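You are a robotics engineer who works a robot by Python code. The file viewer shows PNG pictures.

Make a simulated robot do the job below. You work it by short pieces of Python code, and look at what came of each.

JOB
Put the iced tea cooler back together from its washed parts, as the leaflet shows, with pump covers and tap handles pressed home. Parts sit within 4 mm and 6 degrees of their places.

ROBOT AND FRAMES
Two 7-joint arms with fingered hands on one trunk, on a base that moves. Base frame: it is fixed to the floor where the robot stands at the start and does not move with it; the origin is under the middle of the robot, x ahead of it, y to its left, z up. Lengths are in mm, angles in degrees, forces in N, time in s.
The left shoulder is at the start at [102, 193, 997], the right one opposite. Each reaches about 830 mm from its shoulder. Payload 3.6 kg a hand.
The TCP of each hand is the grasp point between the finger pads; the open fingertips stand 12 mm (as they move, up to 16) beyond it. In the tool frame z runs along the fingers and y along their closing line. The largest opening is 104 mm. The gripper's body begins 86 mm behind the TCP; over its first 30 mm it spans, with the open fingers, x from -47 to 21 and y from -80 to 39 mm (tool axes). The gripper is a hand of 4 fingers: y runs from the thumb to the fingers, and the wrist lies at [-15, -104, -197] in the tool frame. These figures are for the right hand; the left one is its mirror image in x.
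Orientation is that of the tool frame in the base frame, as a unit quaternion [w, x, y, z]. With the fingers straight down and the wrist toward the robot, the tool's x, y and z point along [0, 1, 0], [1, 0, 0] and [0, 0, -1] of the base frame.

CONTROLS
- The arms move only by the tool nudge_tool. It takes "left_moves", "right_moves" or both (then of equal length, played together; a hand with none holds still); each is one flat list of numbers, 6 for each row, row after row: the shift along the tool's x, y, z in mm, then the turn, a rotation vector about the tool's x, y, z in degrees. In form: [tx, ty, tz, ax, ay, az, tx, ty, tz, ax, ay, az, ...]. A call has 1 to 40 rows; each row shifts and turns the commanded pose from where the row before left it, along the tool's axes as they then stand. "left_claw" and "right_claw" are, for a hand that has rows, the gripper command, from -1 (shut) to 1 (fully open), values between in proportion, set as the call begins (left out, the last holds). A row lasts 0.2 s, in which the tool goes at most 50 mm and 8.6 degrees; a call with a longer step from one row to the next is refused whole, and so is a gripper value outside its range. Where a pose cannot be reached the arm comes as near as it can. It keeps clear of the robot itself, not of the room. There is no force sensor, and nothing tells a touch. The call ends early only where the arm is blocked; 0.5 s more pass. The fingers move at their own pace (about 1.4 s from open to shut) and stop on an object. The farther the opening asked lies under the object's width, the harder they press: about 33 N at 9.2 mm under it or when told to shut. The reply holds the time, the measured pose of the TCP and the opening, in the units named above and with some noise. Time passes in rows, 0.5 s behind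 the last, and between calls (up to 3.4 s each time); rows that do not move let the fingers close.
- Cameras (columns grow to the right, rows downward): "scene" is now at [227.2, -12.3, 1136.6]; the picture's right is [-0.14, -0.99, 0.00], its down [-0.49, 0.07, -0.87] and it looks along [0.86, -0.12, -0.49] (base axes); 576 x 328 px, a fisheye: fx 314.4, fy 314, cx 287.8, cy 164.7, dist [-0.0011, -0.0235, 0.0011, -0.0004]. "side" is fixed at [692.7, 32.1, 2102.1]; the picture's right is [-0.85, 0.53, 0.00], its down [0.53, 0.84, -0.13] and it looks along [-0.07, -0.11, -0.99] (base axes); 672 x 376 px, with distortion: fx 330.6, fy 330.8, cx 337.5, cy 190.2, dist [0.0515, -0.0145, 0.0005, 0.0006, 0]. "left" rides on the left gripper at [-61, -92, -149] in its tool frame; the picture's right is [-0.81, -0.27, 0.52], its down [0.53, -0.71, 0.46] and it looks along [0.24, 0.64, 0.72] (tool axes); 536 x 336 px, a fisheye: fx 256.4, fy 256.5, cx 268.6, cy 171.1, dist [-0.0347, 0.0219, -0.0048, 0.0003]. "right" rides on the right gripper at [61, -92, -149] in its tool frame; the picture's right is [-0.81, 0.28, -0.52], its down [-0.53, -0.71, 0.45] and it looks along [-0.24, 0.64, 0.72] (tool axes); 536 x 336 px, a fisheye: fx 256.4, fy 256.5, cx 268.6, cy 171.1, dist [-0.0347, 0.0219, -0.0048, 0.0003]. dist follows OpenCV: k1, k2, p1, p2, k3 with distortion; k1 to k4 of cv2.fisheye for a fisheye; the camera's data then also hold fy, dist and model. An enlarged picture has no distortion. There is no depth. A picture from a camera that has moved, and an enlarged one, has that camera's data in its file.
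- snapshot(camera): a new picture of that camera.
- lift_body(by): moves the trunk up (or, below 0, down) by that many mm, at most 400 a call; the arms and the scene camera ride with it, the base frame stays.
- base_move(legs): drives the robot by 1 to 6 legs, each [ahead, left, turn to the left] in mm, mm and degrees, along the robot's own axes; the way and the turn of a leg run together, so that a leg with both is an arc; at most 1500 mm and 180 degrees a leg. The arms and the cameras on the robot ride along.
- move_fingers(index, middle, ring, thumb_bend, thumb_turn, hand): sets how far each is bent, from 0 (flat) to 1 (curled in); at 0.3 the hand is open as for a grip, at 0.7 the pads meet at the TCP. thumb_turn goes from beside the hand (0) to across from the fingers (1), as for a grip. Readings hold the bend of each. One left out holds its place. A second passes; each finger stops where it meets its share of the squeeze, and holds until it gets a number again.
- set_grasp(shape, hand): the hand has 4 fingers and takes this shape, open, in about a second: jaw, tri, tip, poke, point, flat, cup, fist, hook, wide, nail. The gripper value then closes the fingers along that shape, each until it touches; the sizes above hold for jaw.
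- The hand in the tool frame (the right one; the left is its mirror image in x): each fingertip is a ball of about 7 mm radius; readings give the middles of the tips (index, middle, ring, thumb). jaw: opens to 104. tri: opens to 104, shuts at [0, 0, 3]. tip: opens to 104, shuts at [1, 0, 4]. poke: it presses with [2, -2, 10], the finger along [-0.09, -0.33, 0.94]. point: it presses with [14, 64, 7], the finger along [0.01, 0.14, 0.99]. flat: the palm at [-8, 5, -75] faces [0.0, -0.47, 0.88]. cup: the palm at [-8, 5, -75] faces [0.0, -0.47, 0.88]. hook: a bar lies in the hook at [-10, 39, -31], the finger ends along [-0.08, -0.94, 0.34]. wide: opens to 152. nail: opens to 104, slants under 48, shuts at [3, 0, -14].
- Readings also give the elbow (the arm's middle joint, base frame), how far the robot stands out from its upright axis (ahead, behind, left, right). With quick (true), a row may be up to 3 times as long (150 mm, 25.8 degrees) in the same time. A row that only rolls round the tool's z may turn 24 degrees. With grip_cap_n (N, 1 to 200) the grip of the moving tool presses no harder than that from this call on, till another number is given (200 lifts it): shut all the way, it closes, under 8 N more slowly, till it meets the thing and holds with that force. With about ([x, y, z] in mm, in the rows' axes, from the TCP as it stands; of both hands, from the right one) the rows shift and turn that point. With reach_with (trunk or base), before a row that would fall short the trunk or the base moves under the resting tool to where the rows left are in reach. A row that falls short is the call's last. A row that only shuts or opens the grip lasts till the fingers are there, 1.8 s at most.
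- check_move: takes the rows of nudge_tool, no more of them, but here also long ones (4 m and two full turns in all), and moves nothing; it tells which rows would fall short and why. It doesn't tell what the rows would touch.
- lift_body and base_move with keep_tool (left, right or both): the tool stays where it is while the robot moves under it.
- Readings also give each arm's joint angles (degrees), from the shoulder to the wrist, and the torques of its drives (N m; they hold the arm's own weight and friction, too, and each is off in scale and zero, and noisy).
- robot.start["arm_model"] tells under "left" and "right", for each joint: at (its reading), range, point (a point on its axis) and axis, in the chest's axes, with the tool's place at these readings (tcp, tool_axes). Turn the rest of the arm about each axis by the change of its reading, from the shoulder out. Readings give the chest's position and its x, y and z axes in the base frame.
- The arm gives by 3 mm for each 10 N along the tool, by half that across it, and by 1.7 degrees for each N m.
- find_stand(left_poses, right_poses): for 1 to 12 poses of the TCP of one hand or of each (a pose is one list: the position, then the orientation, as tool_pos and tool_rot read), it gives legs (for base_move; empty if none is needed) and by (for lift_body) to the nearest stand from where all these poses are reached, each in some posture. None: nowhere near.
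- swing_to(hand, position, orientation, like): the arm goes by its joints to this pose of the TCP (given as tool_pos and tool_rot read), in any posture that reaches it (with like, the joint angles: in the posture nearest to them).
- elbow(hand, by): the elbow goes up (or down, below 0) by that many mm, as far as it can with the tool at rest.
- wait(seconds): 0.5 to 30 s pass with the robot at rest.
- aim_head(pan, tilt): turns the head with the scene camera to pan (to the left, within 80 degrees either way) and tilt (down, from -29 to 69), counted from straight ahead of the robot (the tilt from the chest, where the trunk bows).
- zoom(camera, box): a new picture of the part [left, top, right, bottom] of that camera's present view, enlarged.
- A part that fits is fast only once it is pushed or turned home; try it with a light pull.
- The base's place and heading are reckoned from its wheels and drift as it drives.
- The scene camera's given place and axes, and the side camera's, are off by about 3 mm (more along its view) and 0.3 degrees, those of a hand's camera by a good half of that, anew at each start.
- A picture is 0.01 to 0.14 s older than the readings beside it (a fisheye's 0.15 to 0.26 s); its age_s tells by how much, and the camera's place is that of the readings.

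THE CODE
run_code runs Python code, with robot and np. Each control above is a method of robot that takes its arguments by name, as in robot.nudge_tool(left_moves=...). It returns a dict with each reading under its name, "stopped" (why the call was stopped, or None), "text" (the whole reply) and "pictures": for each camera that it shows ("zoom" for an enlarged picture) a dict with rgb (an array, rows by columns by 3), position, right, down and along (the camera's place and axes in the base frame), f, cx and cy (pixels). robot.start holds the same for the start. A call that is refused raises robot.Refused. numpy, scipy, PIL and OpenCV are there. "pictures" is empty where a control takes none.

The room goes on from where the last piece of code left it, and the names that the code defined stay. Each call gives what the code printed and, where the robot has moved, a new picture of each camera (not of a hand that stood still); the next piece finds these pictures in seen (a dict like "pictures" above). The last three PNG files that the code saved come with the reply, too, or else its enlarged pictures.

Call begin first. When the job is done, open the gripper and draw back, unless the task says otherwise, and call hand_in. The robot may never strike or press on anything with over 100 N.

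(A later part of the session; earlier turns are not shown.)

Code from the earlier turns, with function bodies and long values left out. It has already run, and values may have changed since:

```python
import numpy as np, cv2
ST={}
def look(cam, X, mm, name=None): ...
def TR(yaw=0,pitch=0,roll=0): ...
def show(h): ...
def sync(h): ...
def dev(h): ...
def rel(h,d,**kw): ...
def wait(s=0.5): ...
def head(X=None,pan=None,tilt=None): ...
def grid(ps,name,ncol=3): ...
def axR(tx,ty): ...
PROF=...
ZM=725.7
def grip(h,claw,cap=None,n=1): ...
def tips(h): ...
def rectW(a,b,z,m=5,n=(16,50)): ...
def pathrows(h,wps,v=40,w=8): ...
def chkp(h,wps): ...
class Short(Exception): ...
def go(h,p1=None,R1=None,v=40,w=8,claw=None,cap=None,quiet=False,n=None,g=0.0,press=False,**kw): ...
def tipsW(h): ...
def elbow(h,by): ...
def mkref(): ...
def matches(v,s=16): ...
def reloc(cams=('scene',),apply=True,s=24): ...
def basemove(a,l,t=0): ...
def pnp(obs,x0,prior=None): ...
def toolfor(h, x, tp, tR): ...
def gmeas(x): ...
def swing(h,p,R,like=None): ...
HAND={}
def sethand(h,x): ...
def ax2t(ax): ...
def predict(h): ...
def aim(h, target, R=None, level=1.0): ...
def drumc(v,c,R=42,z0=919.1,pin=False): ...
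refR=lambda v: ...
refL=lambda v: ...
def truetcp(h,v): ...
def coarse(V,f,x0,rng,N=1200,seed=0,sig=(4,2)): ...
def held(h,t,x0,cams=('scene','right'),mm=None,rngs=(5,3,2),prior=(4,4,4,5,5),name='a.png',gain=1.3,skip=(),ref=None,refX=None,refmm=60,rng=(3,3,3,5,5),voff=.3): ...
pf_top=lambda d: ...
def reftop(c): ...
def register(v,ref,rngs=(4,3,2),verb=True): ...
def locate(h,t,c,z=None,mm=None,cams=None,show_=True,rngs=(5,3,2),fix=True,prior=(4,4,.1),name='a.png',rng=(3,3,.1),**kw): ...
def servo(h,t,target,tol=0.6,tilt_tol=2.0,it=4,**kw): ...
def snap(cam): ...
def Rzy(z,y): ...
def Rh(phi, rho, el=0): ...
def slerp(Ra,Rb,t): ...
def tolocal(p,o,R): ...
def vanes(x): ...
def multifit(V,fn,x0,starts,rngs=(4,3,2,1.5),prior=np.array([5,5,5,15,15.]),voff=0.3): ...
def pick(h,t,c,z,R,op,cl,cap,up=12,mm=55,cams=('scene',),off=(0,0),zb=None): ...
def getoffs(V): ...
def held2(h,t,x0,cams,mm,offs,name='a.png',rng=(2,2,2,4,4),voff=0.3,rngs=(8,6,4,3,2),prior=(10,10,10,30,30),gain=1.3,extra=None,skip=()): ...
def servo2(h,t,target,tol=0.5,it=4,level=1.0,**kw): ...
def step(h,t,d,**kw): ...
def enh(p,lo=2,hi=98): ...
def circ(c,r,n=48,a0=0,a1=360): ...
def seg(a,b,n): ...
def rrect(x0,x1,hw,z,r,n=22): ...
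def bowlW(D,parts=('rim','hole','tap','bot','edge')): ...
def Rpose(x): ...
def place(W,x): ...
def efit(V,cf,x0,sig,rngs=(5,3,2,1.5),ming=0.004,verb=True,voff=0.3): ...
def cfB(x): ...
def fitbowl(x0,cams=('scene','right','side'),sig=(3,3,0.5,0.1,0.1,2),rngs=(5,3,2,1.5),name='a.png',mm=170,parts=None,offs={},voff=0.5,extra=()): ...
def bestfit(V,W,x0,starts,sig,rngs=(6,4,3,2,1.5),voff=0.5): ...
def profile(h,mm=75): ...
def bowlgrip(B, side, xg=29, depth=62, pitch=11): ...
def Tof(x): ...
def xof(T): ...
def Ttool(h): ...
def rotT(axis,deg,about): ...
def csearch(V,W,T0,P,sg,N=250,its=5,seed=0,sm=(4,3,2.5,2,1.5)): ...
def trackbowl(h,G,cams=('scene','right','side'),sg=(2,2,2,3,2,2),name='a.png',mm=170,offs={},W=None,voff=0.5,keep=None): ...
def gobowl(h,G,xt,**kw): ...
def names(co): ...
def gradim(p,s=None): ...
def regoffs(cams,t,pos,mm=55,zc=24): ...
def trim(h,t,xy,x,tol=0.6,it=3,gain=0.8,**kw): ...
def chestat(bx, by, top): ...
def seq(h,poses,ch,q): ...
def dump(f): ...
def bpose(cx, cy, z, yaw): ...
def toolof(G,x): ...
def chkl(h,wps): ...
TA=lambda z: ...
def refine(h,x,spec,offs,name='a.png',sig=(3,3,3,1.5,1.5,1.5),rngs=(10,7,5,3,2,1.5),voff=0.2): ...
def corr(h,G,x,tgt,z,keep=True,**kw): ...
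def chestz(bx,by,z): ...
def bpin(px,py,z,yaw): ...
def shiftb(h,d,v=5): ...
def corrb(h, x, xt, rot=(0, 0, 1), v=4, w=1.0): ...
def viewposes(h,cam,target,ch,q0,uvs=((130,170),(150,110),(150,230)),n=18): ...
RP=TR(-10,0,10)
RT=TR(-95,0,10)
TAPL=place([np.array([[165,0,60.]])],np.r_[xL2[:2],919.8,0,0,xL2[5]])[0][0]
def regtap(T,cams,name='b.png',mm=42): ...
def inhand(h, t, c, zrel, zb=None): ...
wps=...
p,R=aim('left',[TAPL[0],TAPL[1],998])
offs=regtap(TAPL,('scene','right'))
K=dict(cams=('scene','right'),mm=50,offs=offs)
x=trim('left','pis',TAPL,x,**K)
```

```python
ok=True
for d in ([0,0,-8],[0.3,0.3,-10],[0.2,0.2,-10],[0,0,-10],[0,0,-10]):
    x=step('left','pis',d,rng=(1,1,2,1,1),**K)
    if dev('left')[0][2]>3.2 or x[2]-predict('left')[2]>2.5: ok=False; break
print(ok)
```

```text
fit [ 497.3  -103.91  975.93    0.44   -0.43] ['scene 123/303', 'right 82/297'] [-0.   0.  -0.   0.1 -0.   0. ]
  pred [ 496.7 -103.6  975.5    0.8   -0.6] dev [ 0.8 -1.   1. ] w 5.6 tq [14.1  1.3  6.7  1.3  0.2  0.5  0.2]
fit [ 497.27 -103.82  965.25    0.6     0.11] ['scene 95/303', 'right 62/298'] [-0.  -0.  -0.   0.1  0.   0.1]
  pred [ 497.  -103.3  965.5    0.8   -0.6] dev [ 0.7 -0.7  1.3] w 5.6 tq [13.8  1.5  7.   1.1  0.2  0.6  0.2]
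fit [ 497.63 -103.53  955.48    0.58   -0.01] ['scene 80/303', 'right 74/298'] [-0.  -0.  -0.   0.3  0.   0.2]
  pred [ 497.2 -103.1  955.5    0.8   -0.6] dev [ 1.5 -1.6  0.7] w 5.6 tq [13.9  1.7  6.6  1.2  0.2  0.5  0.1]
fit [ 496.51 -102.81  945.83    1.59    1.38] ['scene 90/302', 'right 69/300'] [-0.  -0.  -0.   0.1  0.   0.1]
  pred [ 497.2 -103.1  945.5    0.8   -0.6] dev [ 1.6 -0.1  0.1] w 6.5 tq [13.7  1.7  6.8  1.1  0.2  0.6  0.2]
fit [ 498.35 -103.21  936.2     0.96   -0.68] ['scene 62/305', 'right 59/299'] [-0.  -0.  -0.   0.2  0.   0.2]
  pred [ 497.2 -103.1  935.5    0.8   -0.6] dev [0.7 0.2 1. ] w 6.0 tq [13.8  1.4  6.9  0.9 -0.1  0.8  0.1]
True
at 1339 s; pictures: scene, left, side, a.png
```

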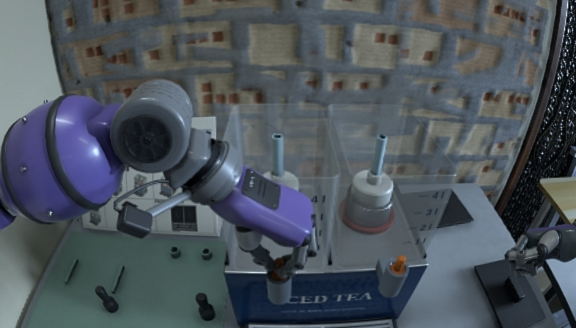

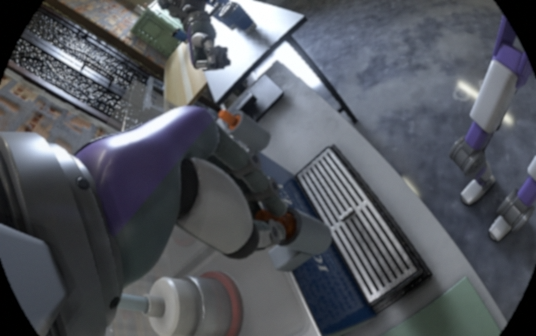

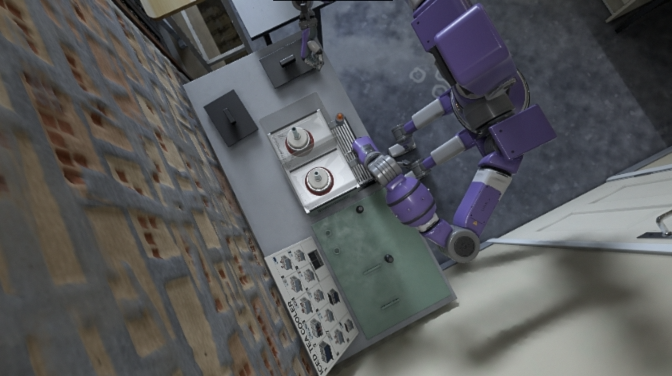

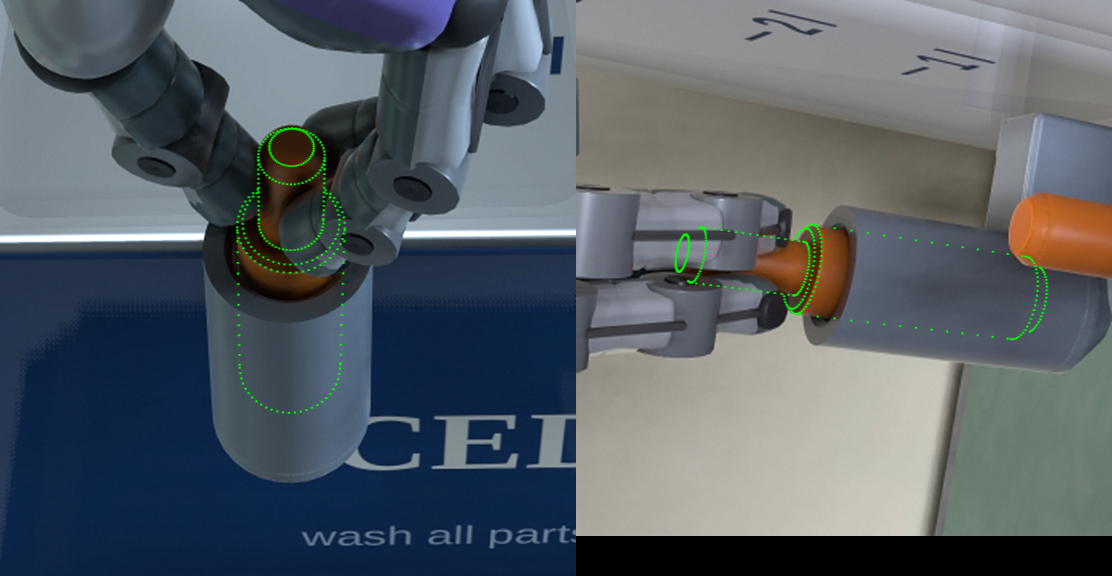

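```python
rel('left',[0,0,-2],v=1,quiet=True,press=True)
grip('left',-0.55,10,6)
rel('left',[0,0,30],v=5,quiet=True)
rel('left',[-40,0,45],v=12,quiet=True); wait(0.5)
x,V=held2('left','pistop',[TAPL[0],TAPL[1],930,0,0],cams=('scene','right','left'),mm=35,offs=offs,rng=(1,1,5,0.1,0.1),prior=(2,2,10,1,1))
head(pan=20,tilt=40); wait(0.5)
grid([enh(look('scene',[562.6,48.5,765],50),1,99)['rgb'],enh(look('scene',[550,275,765],50),1,99)['rgb'],enh(look('side',[562.6,48.5,765],50),1,99)['rgb']],'b.png')
```

```text
fit [ 497.65 -102.52  928.71    0.41   -0.18] ['scene 109/241', 'right 91/208', 'left 55/241'] [-0.   0.  -0.   0.4 -0.   0.  -0.4 -0.4 -0. ]
at 1348 s; pictures: scene, left, side, a.png, b.png
```

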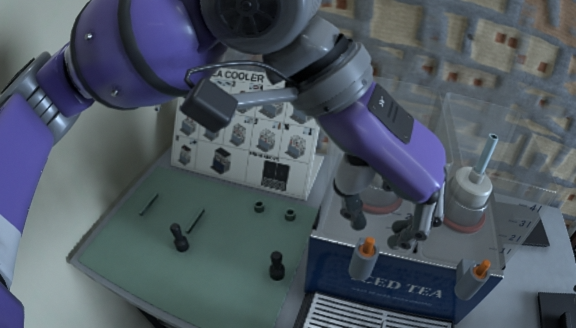

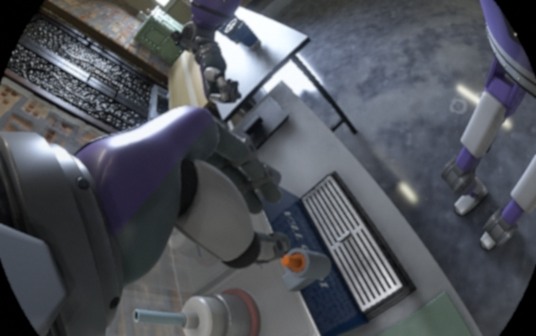

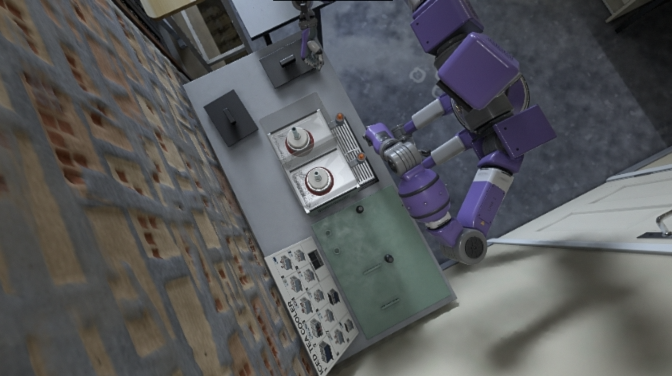

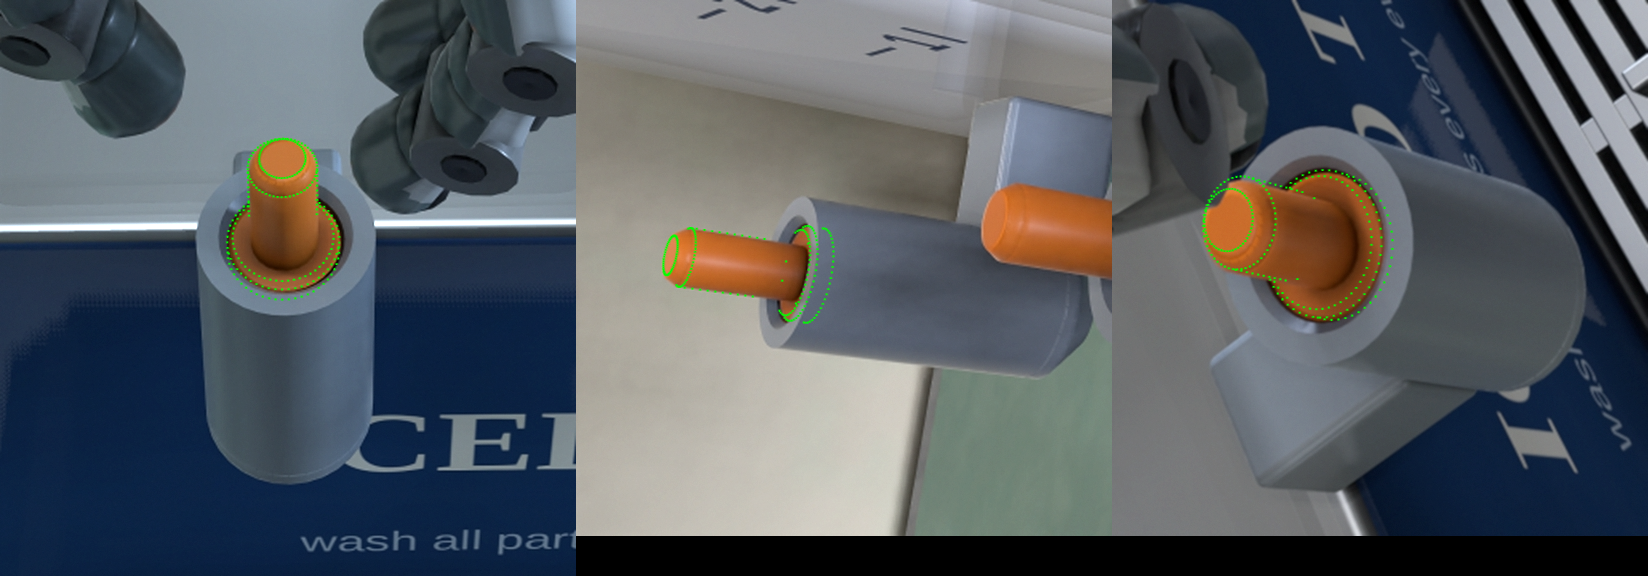

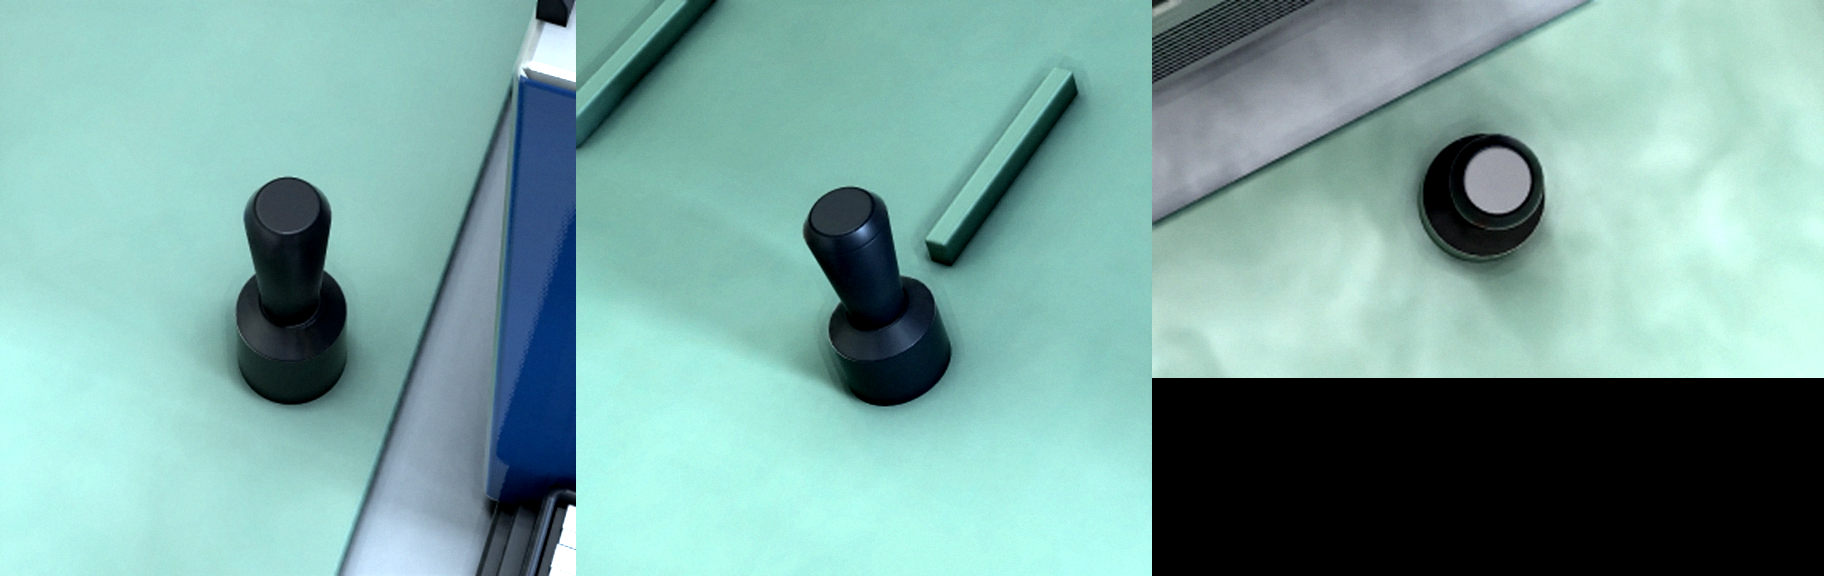

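```python
sync('left')
RH=TR(-20,0,7)
wps=[(np.array([440,-30,1075.]),TR(-80,0,7)),(np.array([450,120,1050.]),TR(-50,0,7)),(np.array([540,260,930.]),RH),(np.array([550,275,835.]),RH)]
print(chkl('left',wps+[(np.array([550,275,784.]),RH)]))
for p,R in wps: go('left',p,R,v=30,w=7,quiet=True,claw=-0.3)
show('left'); print(ST['stands out'])
head(pan=35,tilt=40); wait(0.5)
x1=locate('left','h',(550,275),cams=('scene','left'),fix=False,name='b.png')
```

```text
every row is in reach
left p [552.1 274.6 833.5] ypr [-20.37   0.05   7.06] w 37.6 elb [ 198.  388. 1146.] q [84, 85, -82, 108, 62, -32, 15]
[533.0, 260.0, 563.0, 616.0]
fit [548.44 275.39 725.69] ['scene 94/231', 'left 77/216'] [ 0.  -0.   0.  -0.4  0.   0.2]
 true-cmd [ 2.4 -2.  -0.4] read-cmd [ 2.3 -0.3 -1.2]
at 1357 s; pictures: scene, left, side, b.png
```

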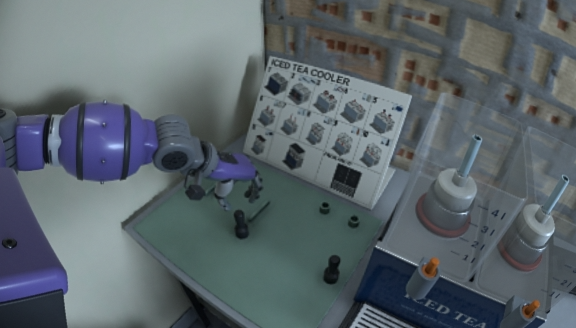

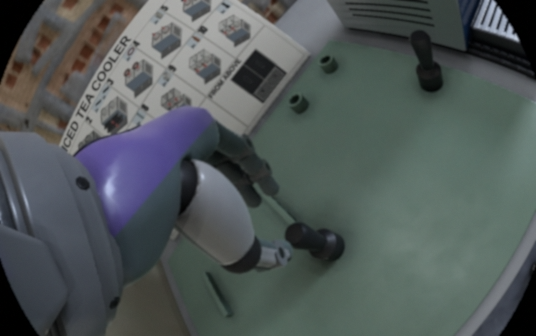

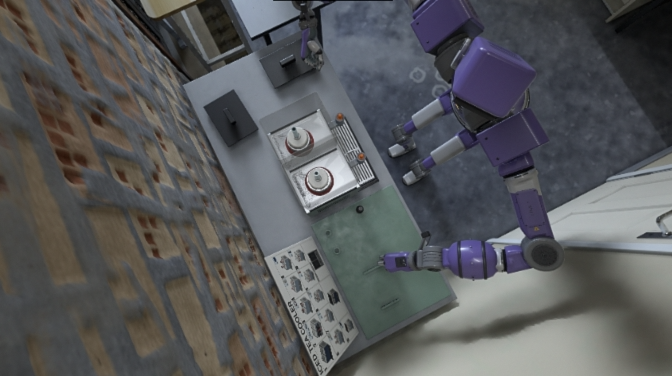

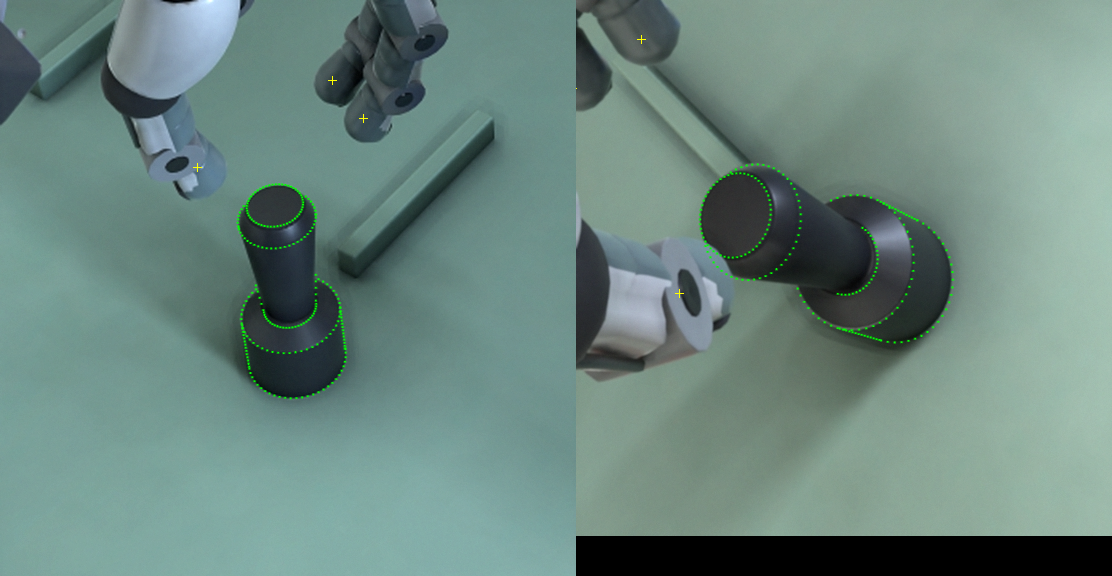

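```python
go('left',[545.8,276.5,820],RH,v=10,quiet=True)
go('left',[545.8,276.5,785],RH,v=4,quiet=True,press=True); wait(0.6)
d=inhand('left','h',(548.4,275.4),55)
print(tips('left').round(1).tolist()); show('left')
```

```text
fit [548.11 277.5  725.7 ] ['left 66/211'] []
stem - tcp world [ 0.6 -0.1 -3.3] tool [-0.3  0.6  3.3]
[[-9.2, 25.0, 2.8], [9.1, 24.5, 3.8], [24.8, -6.9, -55.2], [-0.2, -25.8, 2.3]]
left p [546.4 277.3 784.2] ypr [-20.37   0.05   7.06] w 37.6 elb [ 212.  386. 1128.] q [79, 81, -84, 103, 54, -25, 20]
at 1360 s; pictures: scene, left, side, b.png
```

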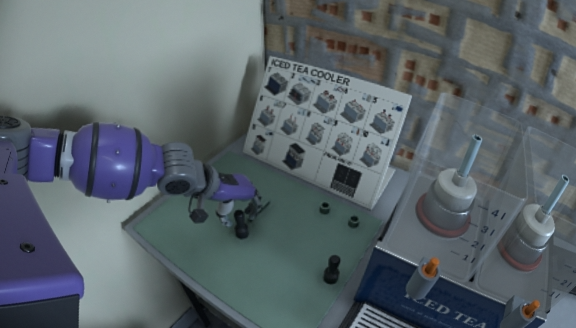

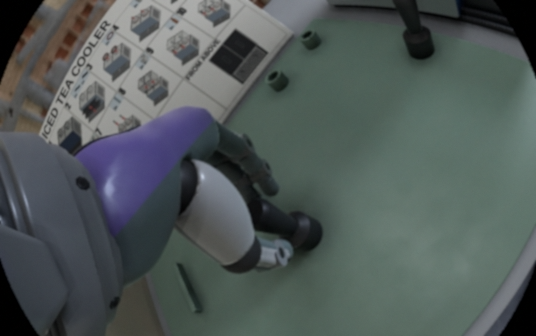

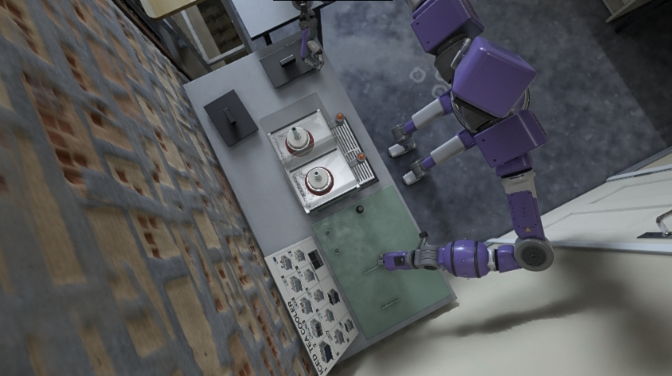

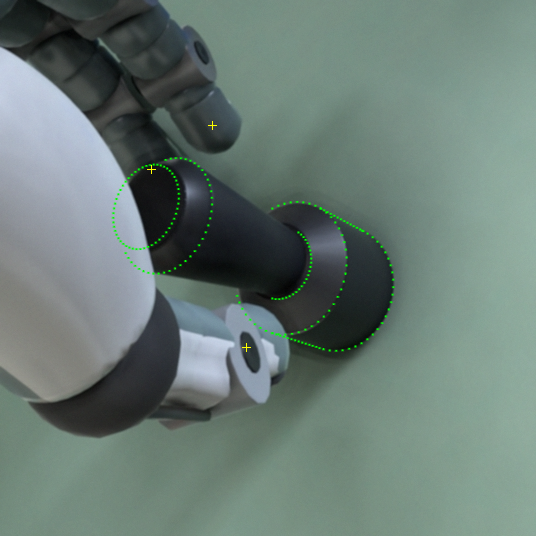

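```python
grip('left',-1,12,6); print(tips('left').round(1).tolist())
rel('left',[0,0,12],v=4,quiet=True); wait(0.5)
x,V=held('left','h',[548.4,275.4,ZM+11,0,0],cams=('scene','left'),mm=55,voff=0.7,rngs=(8,6,4,3,2),prior=(10,10,10,30,30)); sethand('left',x); print(HAND['left']); print(tips('left').round(1).tolist())
```

```text
[[-8.9, 11.5, 4.0], [9.4, 11.7, 2.7], [24.4, -6.9, -61.7], [-0.7, -16.7, 2.6]]
fit [546.48 278.17 735.71   0.39   1.2 ] ['scene 127/236', 'left 76/212'] [-0.   0.  -0.   0.4 -0.1  0.1]
(array([-5.68,  0.07, 61.06]), array([ 0.12,  0.02, -0.99]))
[[-8.9, 11.5, 4.0], [8.5, 12.0, 3.6], [25.2, -5.4, -64.8], [-0.7, -16.7, 2.6]]
at 1364 s; pictures: scene, left, side, a.png
```

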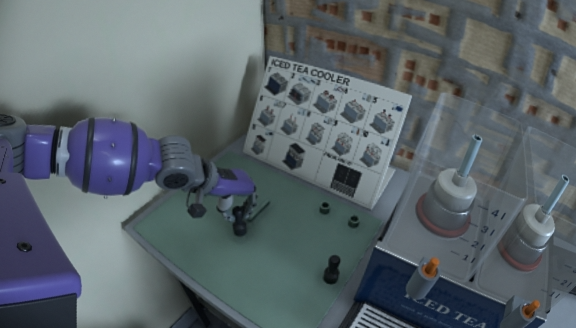

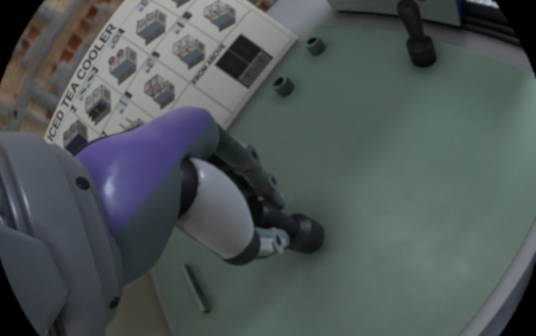

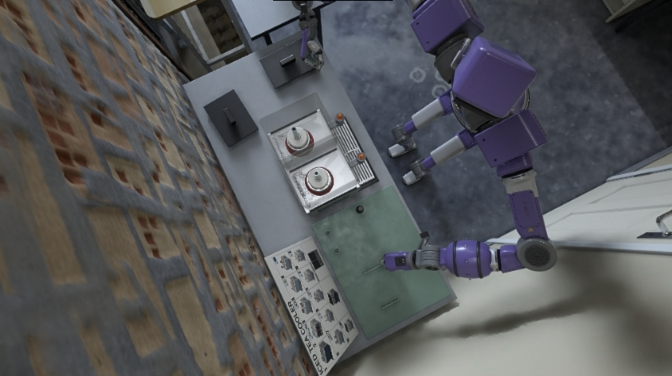

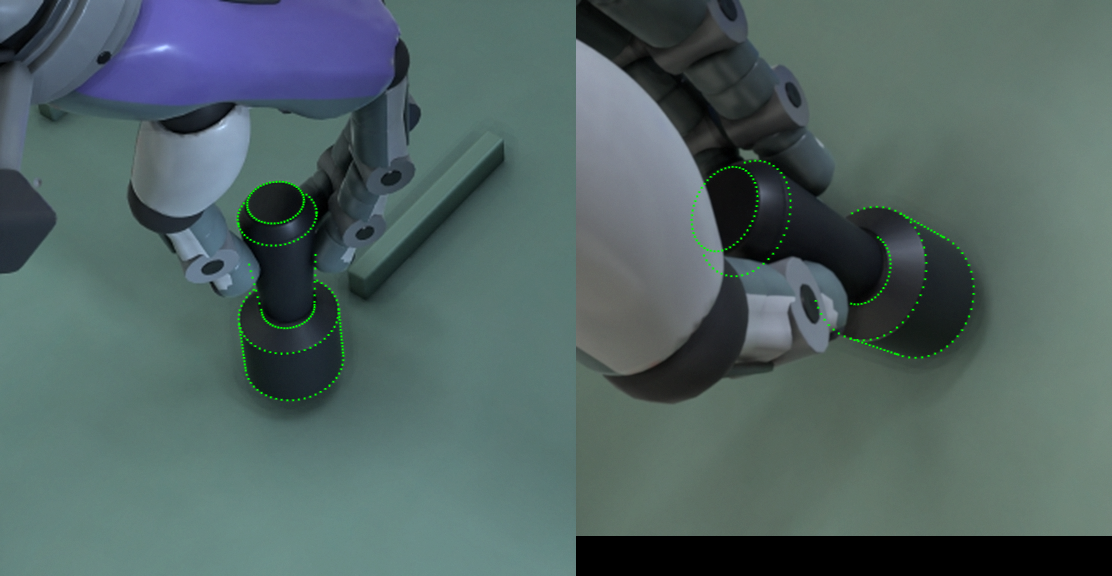

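```python
RT7=TR(-95,0,7)
wps=[(np.array([540,260,930.]),RH),(np.array([450,120,1070.]),TR(-50,0,7)),(np.array([440,-30,1095.]),TR(-80,0,7)),(np.array([455,-103,1095.]),RT7)]
rel('left',[0,0,20],v=8,quiet=True)
for p,R in wps: go('left',p,R,v=22,w=5,quiet=True)
show('left')
head(pan=0,tilt=35); wait(0.6)
offs=regtap(TAPL,('scene','right'))
xs,V=held2('left','pistop',[TAPL[0],TAPL[1],929,0,0],cams=('scene','right'),mm=35,offs=offs,rng=(1,1,2,0.1,0.1),prior=(2,2,10,1,1),name='c.png')
K=dict(cams=('scene','right'),mm=55,offs=offs)
print(predict('left').round(1))
x,V=held2('left','h',predict('left'),**K); sethand('left',x)
```

```text
left p [542.8 260.6 927.8] ypr [-20.36   0.11   6.96] w 14.3 elb [ 178.  393. 1171.] q [89, 91, -71, 118, 71, -46, 12]
   dev [ 2.8  0.6 -2.2] [ 0.    0.12 -0.36]
left p [ 456.9 -103.1 1093.2] ypr [-95.05  -0.28   6.82] w 14.3 elb [ 406.  262. 1174.] q [114, 40, -62, 123, 103, -75, -12]
fit [ 496.1  -102.74  927.58    0.     -0.  ] ['scene 47/217'] []
fit [ 494.49 -102.52  925.51   -0.     -0.  ] ['right 111/192'] []
{'scene': array([ 0.33, -0.69,  0.22]), 'right': array([2.7 , 0.13, 1.  ])}
fit [ 497.03 -103.38  931.86   -0.04    0.09] ['scene 6/240', 'right 46/208'] [ 0.  0.  0.  0. -0. -0.]
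[ 456.8 -103.2 1033.7    1.3   -0.1]
fit [ 458.98 -103.17 1034.26   -0.07   -0.98] ['scene 107/217', 'right 57/227'] [-0.  -0.  -0.   0.1  0.   0.1]
at 1375 s; pictures: scene, left, side, b.png, c.png, a.png
```

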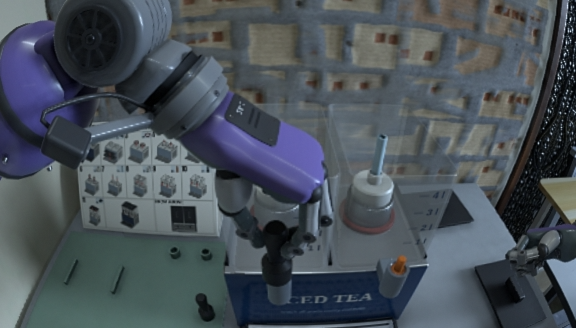

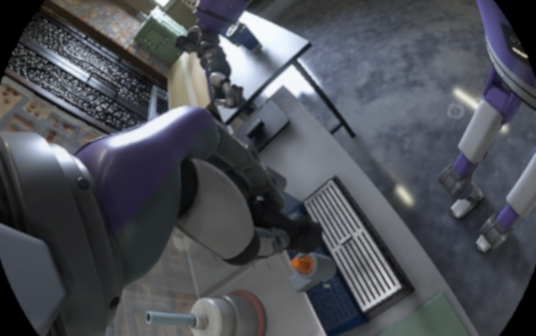

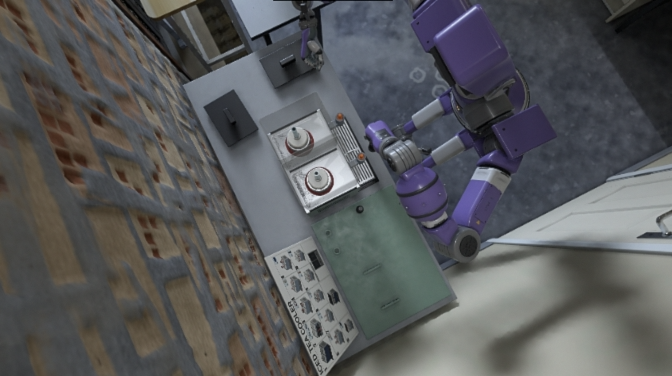

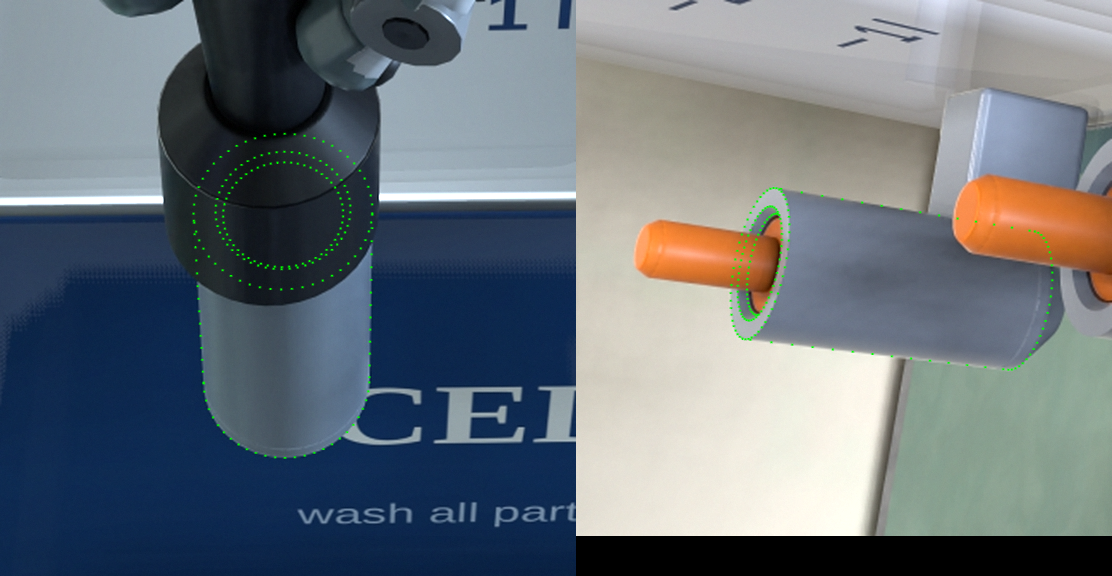

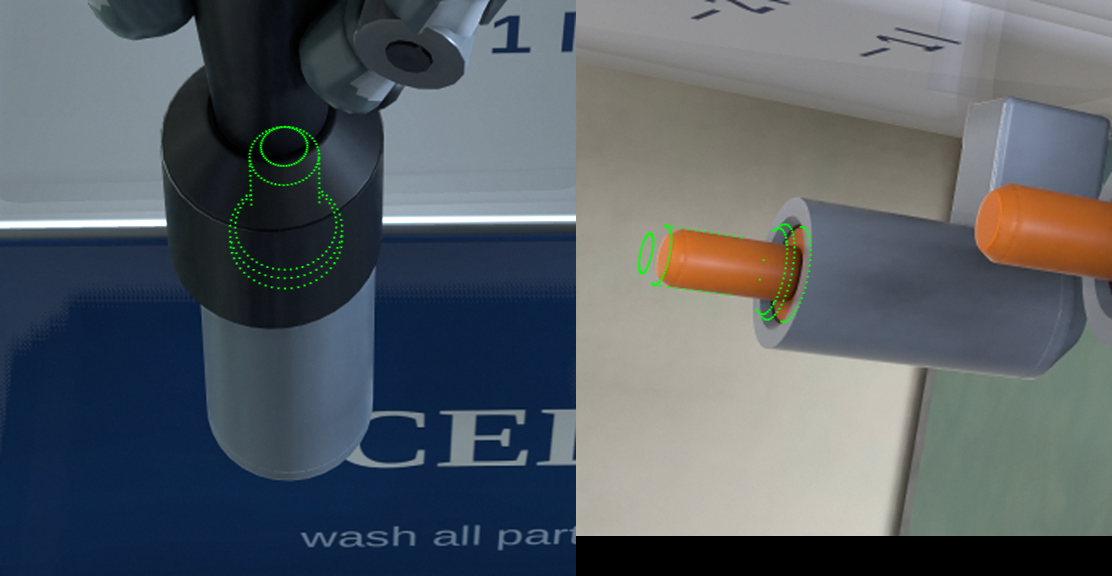

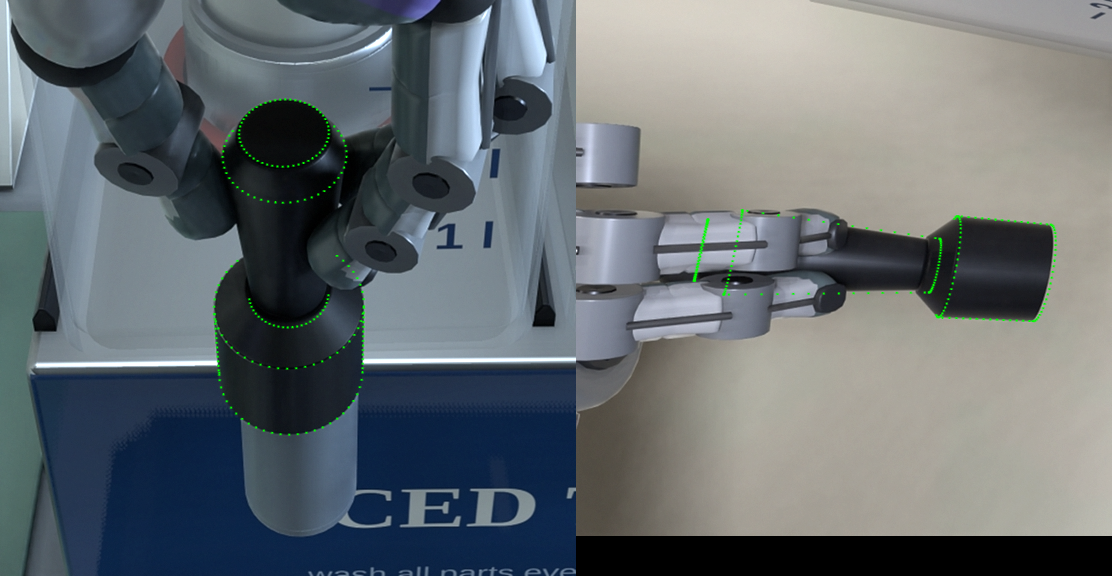

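```python
PROF['h']=[(0,0),(16,0),(16,23.8),(8.4,30),(12,69.7),(8.6,75.8),(0,75.8)]
p,R=aim('left',[TAPL[0],TAPL[1],1026])
go('left',p,R,v=8,w=2); wait(0.5)
offs=regtap(TAPL,('scene','right')); K=dict(cams=('scene','right'),mm=55,offs=offs)
xs,V=held2('left','pistop',[TAPL[0],TAPL[1],928.8,0,0],cams=('scene','right'),mm=35,offs=offs,rng=(1,1,.1,0.1,0.1),prior=(2,2,.3,1,1),name='c.png')
STL=(xs[:3]+axR(xs[3],xs[4])[:,2]*70); print(STL)
x,V=held2('left','h',predict('left'),**K); sethand('left',x)
rel('left',[STL[0]-x[0],STL[1]-x[1],1004.5-x[2]],v=3,quiet=True); wait(0.5)
x,V=held2('left','h',predict('left'),**K); sethand('left',x)
x=trim('left','h',STL,x,**K)
```

```text
left p [ 496.5 -103.2 1085.7] ypr [-95.03   0.1    5.98] w 15.0 elb [ 412.  249. 1167.] q [112, 38, -63, 114, 103, -77, -19]
   dev [ 2.3  0.1 -1.1] [ 0.12  0.03 -0.03]
fit [ 496.14 -102.72  927.52    0.      0.  ] ['scene 126/217'] []
fit [ 494.48 -102.1   925.41    0.      0.  ] ['right 111/192'] []
{'scene': array([ 0.33, -0.71,  0.22]), 'right': array([2.74, 0.12, 0.98])}
fit [ 496.63 -103.06  928.8     0.01    0.62] ['scene 100/241', 'right 83/208'] [-0.  -0.  -0.   0.1 -0.   0.1]
[ 497.39 -103.07  998.8 ]
fit [ 498.17 -102.63 1027.17    0.61   -0.41] ['scene 99/230', 'right 55/226'] [-0.   0.  -0.   0.2 -0.   0.2]
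fit [ 496.53 -103.48 1004.55    0.8    -0.74] ['scene 108/218', 'right 73/227'] [-0.   0.  -0.   0.1 -0.   0. ]
fit [ 497.74 -103.58 1004.37    0.36   -0.99] ['scene 81/218', 'right 52/227'] [-0.   0.  -0.   0.1 -0.   0. ]
fit [ 498.46 -102.43 1004.27    1.29   -1.75] ['scene 98/220', 'right 57/228'] [-0.   0.  -0.   0.1 -0.   0. ]
fit [ 497.44 -103.44 1004.11    1.46   -1.6 ] ['scene 104/220', 'right 66/228'] [-0.   0.  -0.   0.1 -0.   0. ]
at 1382 s; pictures: scene, left, side, b.png, c.png, a.png
```

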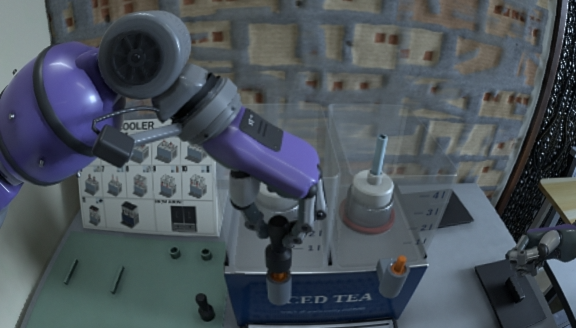

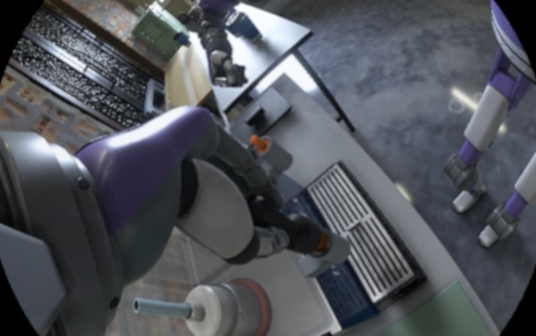

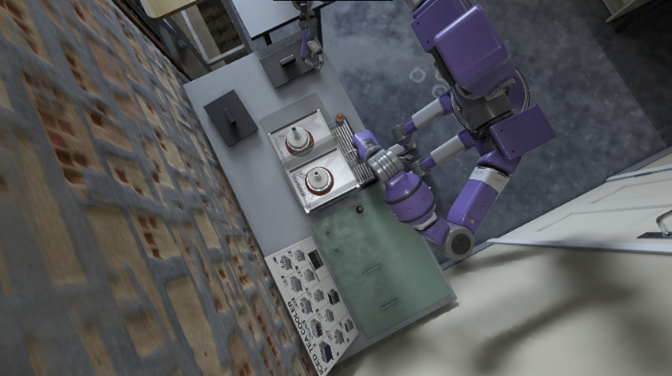

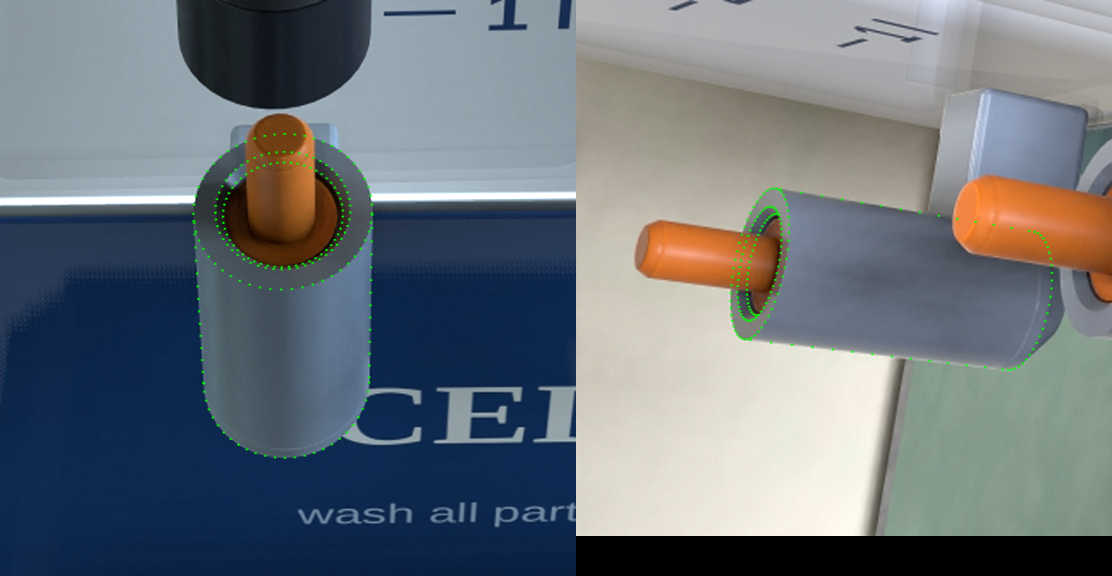

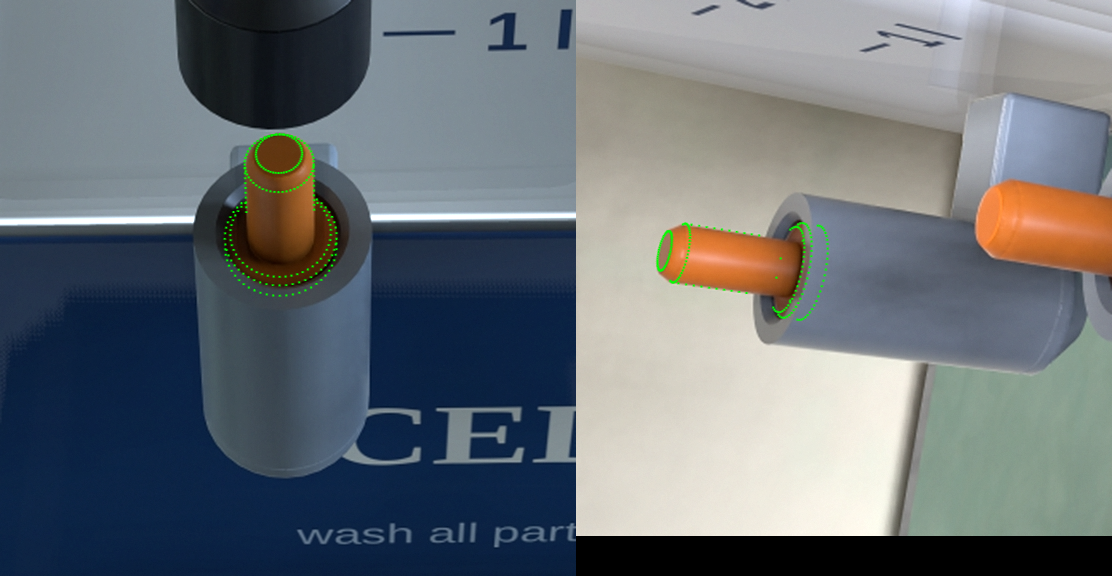

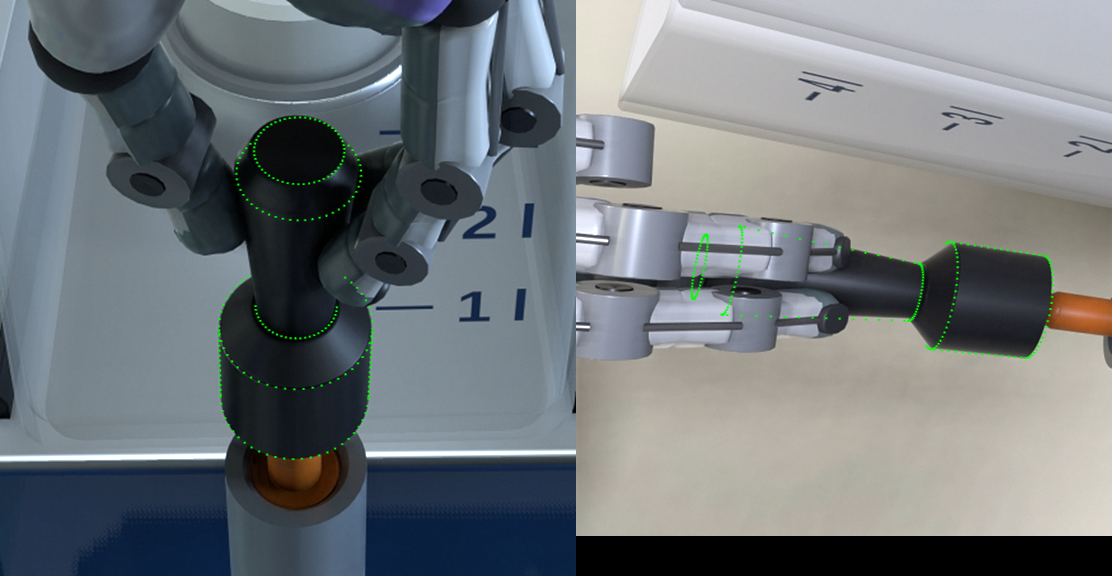

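```python
for d in ([0,0,-6],[0.3,0.3,-5],[0.3,0.3,-4],[0.2,0.2,-4]):
    x=step('left','h',d,rng=(1,1,2,1.5,1.5),**K)
    if dev('left')[0][2]>2.5 or x[2]-predict('left')[2]>1.8: print('contact'); break
```

```text
fit [ 496.05 -103.04  998.19    1.02   -0.78] ['scene 100/219', 'right 50/228'] [-0.  0. -0.  0. -0.  0.]
  pred [ 497.4 -103.4  998.1    1.5   -1.6] dev [ 2.3 -0.4 -1.1] w 14.0 tq [14.3  1.2  6.7  1.2  0.2  0.6  0.2]
fit [ 497.45 -102.74  992.46    0.84   -1.62] ['scene 95/217', 'right 54/228'] [-0.  0. -0.  0. -0.  0.]
  pred [ 497.7 -103.1  993.1    1.5   -1.6] dev [ 2.8 -0.6 -1.9] w 14.0 tq [14.2  1.2  6.7  0.7  0.3  0.6  0.2]
fit [ 497.41 -103.02  988.75    0.7    -1.74] ['scene 92/217', 'right 59/229'] [ 0.  0.  0. -0. -0. -0.]
  pred [ 498.  -102.8  989.1    1.5   -1.6] dev [ 1.6 -0.5 -1.6] w 13.9 tq [14.2  1.8  6.8  1.1  0.2  0.6  0.2]
fit [ 497.94 -102.49  985.37    1.12   -1.79] ['scene 84/217', 'right 70/228'] [ 0.  0. -0. -0. -0.  0.]
  pred [ 498.2 -102.6  985.1    1.5   -1.6] dev [ 2.6 -0.  -0.4] w 13.9 tq [14.2  2.1  6.8  1.1  0.2  0.5  0.2]
at 1390 s; pictures: scene, left, side, a.png
```

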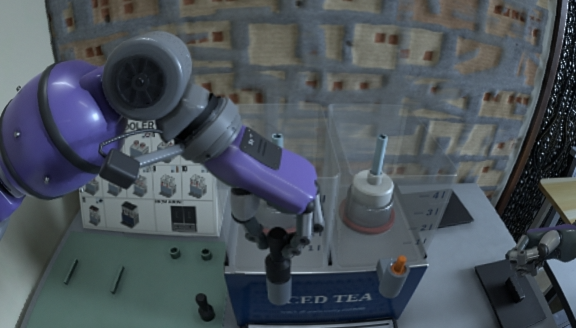

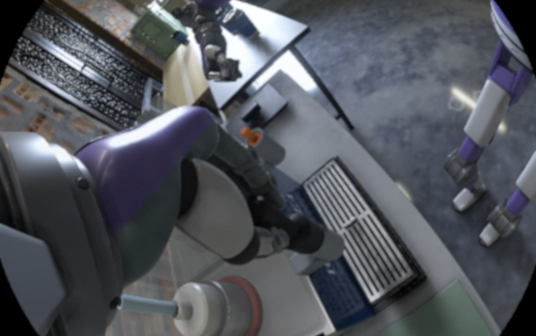

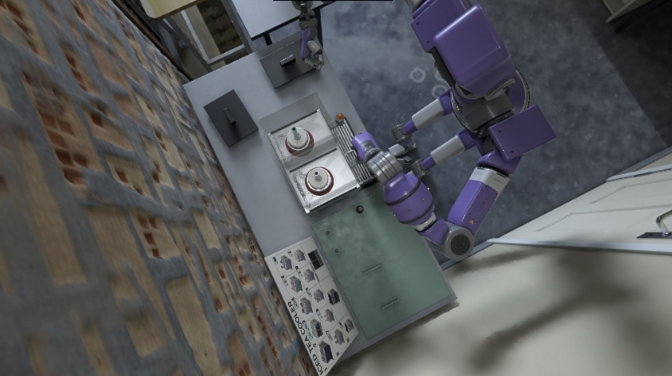

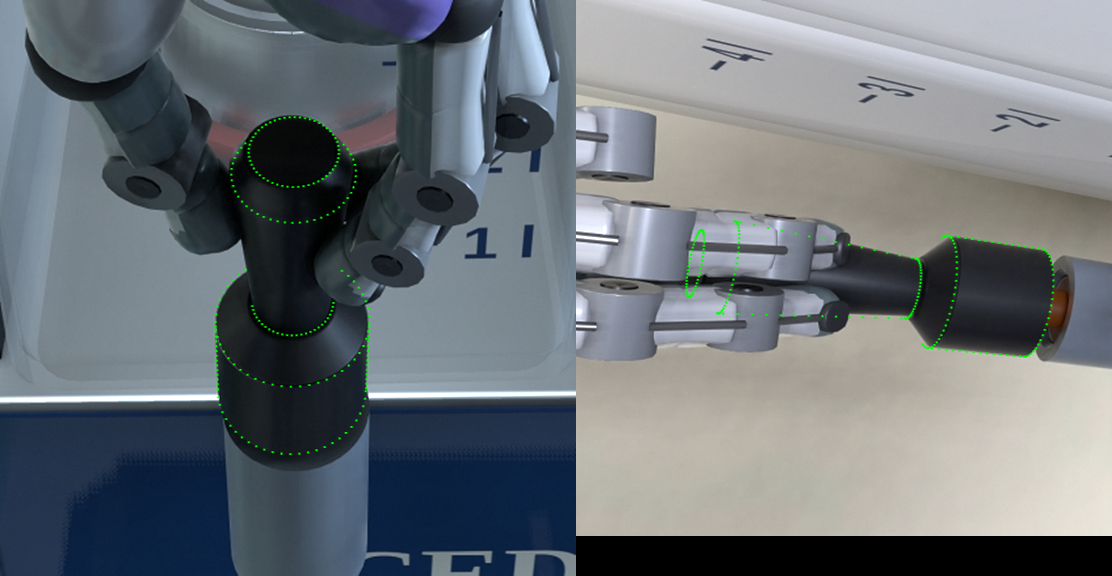

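```python
for d in ([0.6,0.3,-2],[0.3,0.2,-2],[0,0,-2],[0,0,-1.5]):
    x=step('left','h',d,rng=(1,1,2,1.5,1.5),zmin=980,**K)
    if dev('left')[0][2]>2.0 or x[2]-predict('left')[2]>1.8: print('contact'); break
grid([look('right',[497,-103,985],28)['rgb'],look('scene',[497,-103,985],28)['rgb']],'b.png')
```

```text
fit [ 498.25 -102.14  984.26    0.46   -0.99] ['scene 83/217', 'right 66/228'] [ 0.  0.  0. -0. -0. -0.]
  pred [ 498.8 -102.3  983.1    1.5   -1.6] dev [ 1.  -0.   0.8] w 13.9 tq [14.3  1.8  6.9  1.4  0.2  0.5  0.2]
fit [ 498.12 -102.16  981.45    0.68   -0.68] ['scene 81/217', 'right 52/228'] [-0.   0.  -0.   0.1 -0.   0. ]
  pred [ 499.1 -102.1  981.1    1.5   -1.6] dev [ 2.7 -0.4 -0.7] w 14.0 tq [14.   1.8  6.8  1.   0.2  0.5  0.2]
fit [ 497.96 -102.36  979.72    0.11   -0.25] ['scene 104/216', 'right 94/228'] [-0.   0.  -0.   0.1 -0.   0.1]
  pred [ 499.1 -102.1  979.1    1.5   -1.6] dev [ 1.8 -0.2 -1.1] w 14.0 tq [13.8  2.   6.4  1.6  0.2  0.4  0.2]
fit [ 497.42 -103.06  979.85    0.49   -0.8 ] ['scene 103/217', 'right 77/228'] [-0.   0.  -0.   0.1 -0.   0. ]
  pred [ 499.1 -102.1  977.6    1.5   -1.6] dev [ 1.  -1.2  1.1] w 14.4 tq [13.4  2.6  5.9  0.9 -0.2  0.1  0.1]
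contact
at 1395 s; pictures: scene, left, side, a.png, b.png
```

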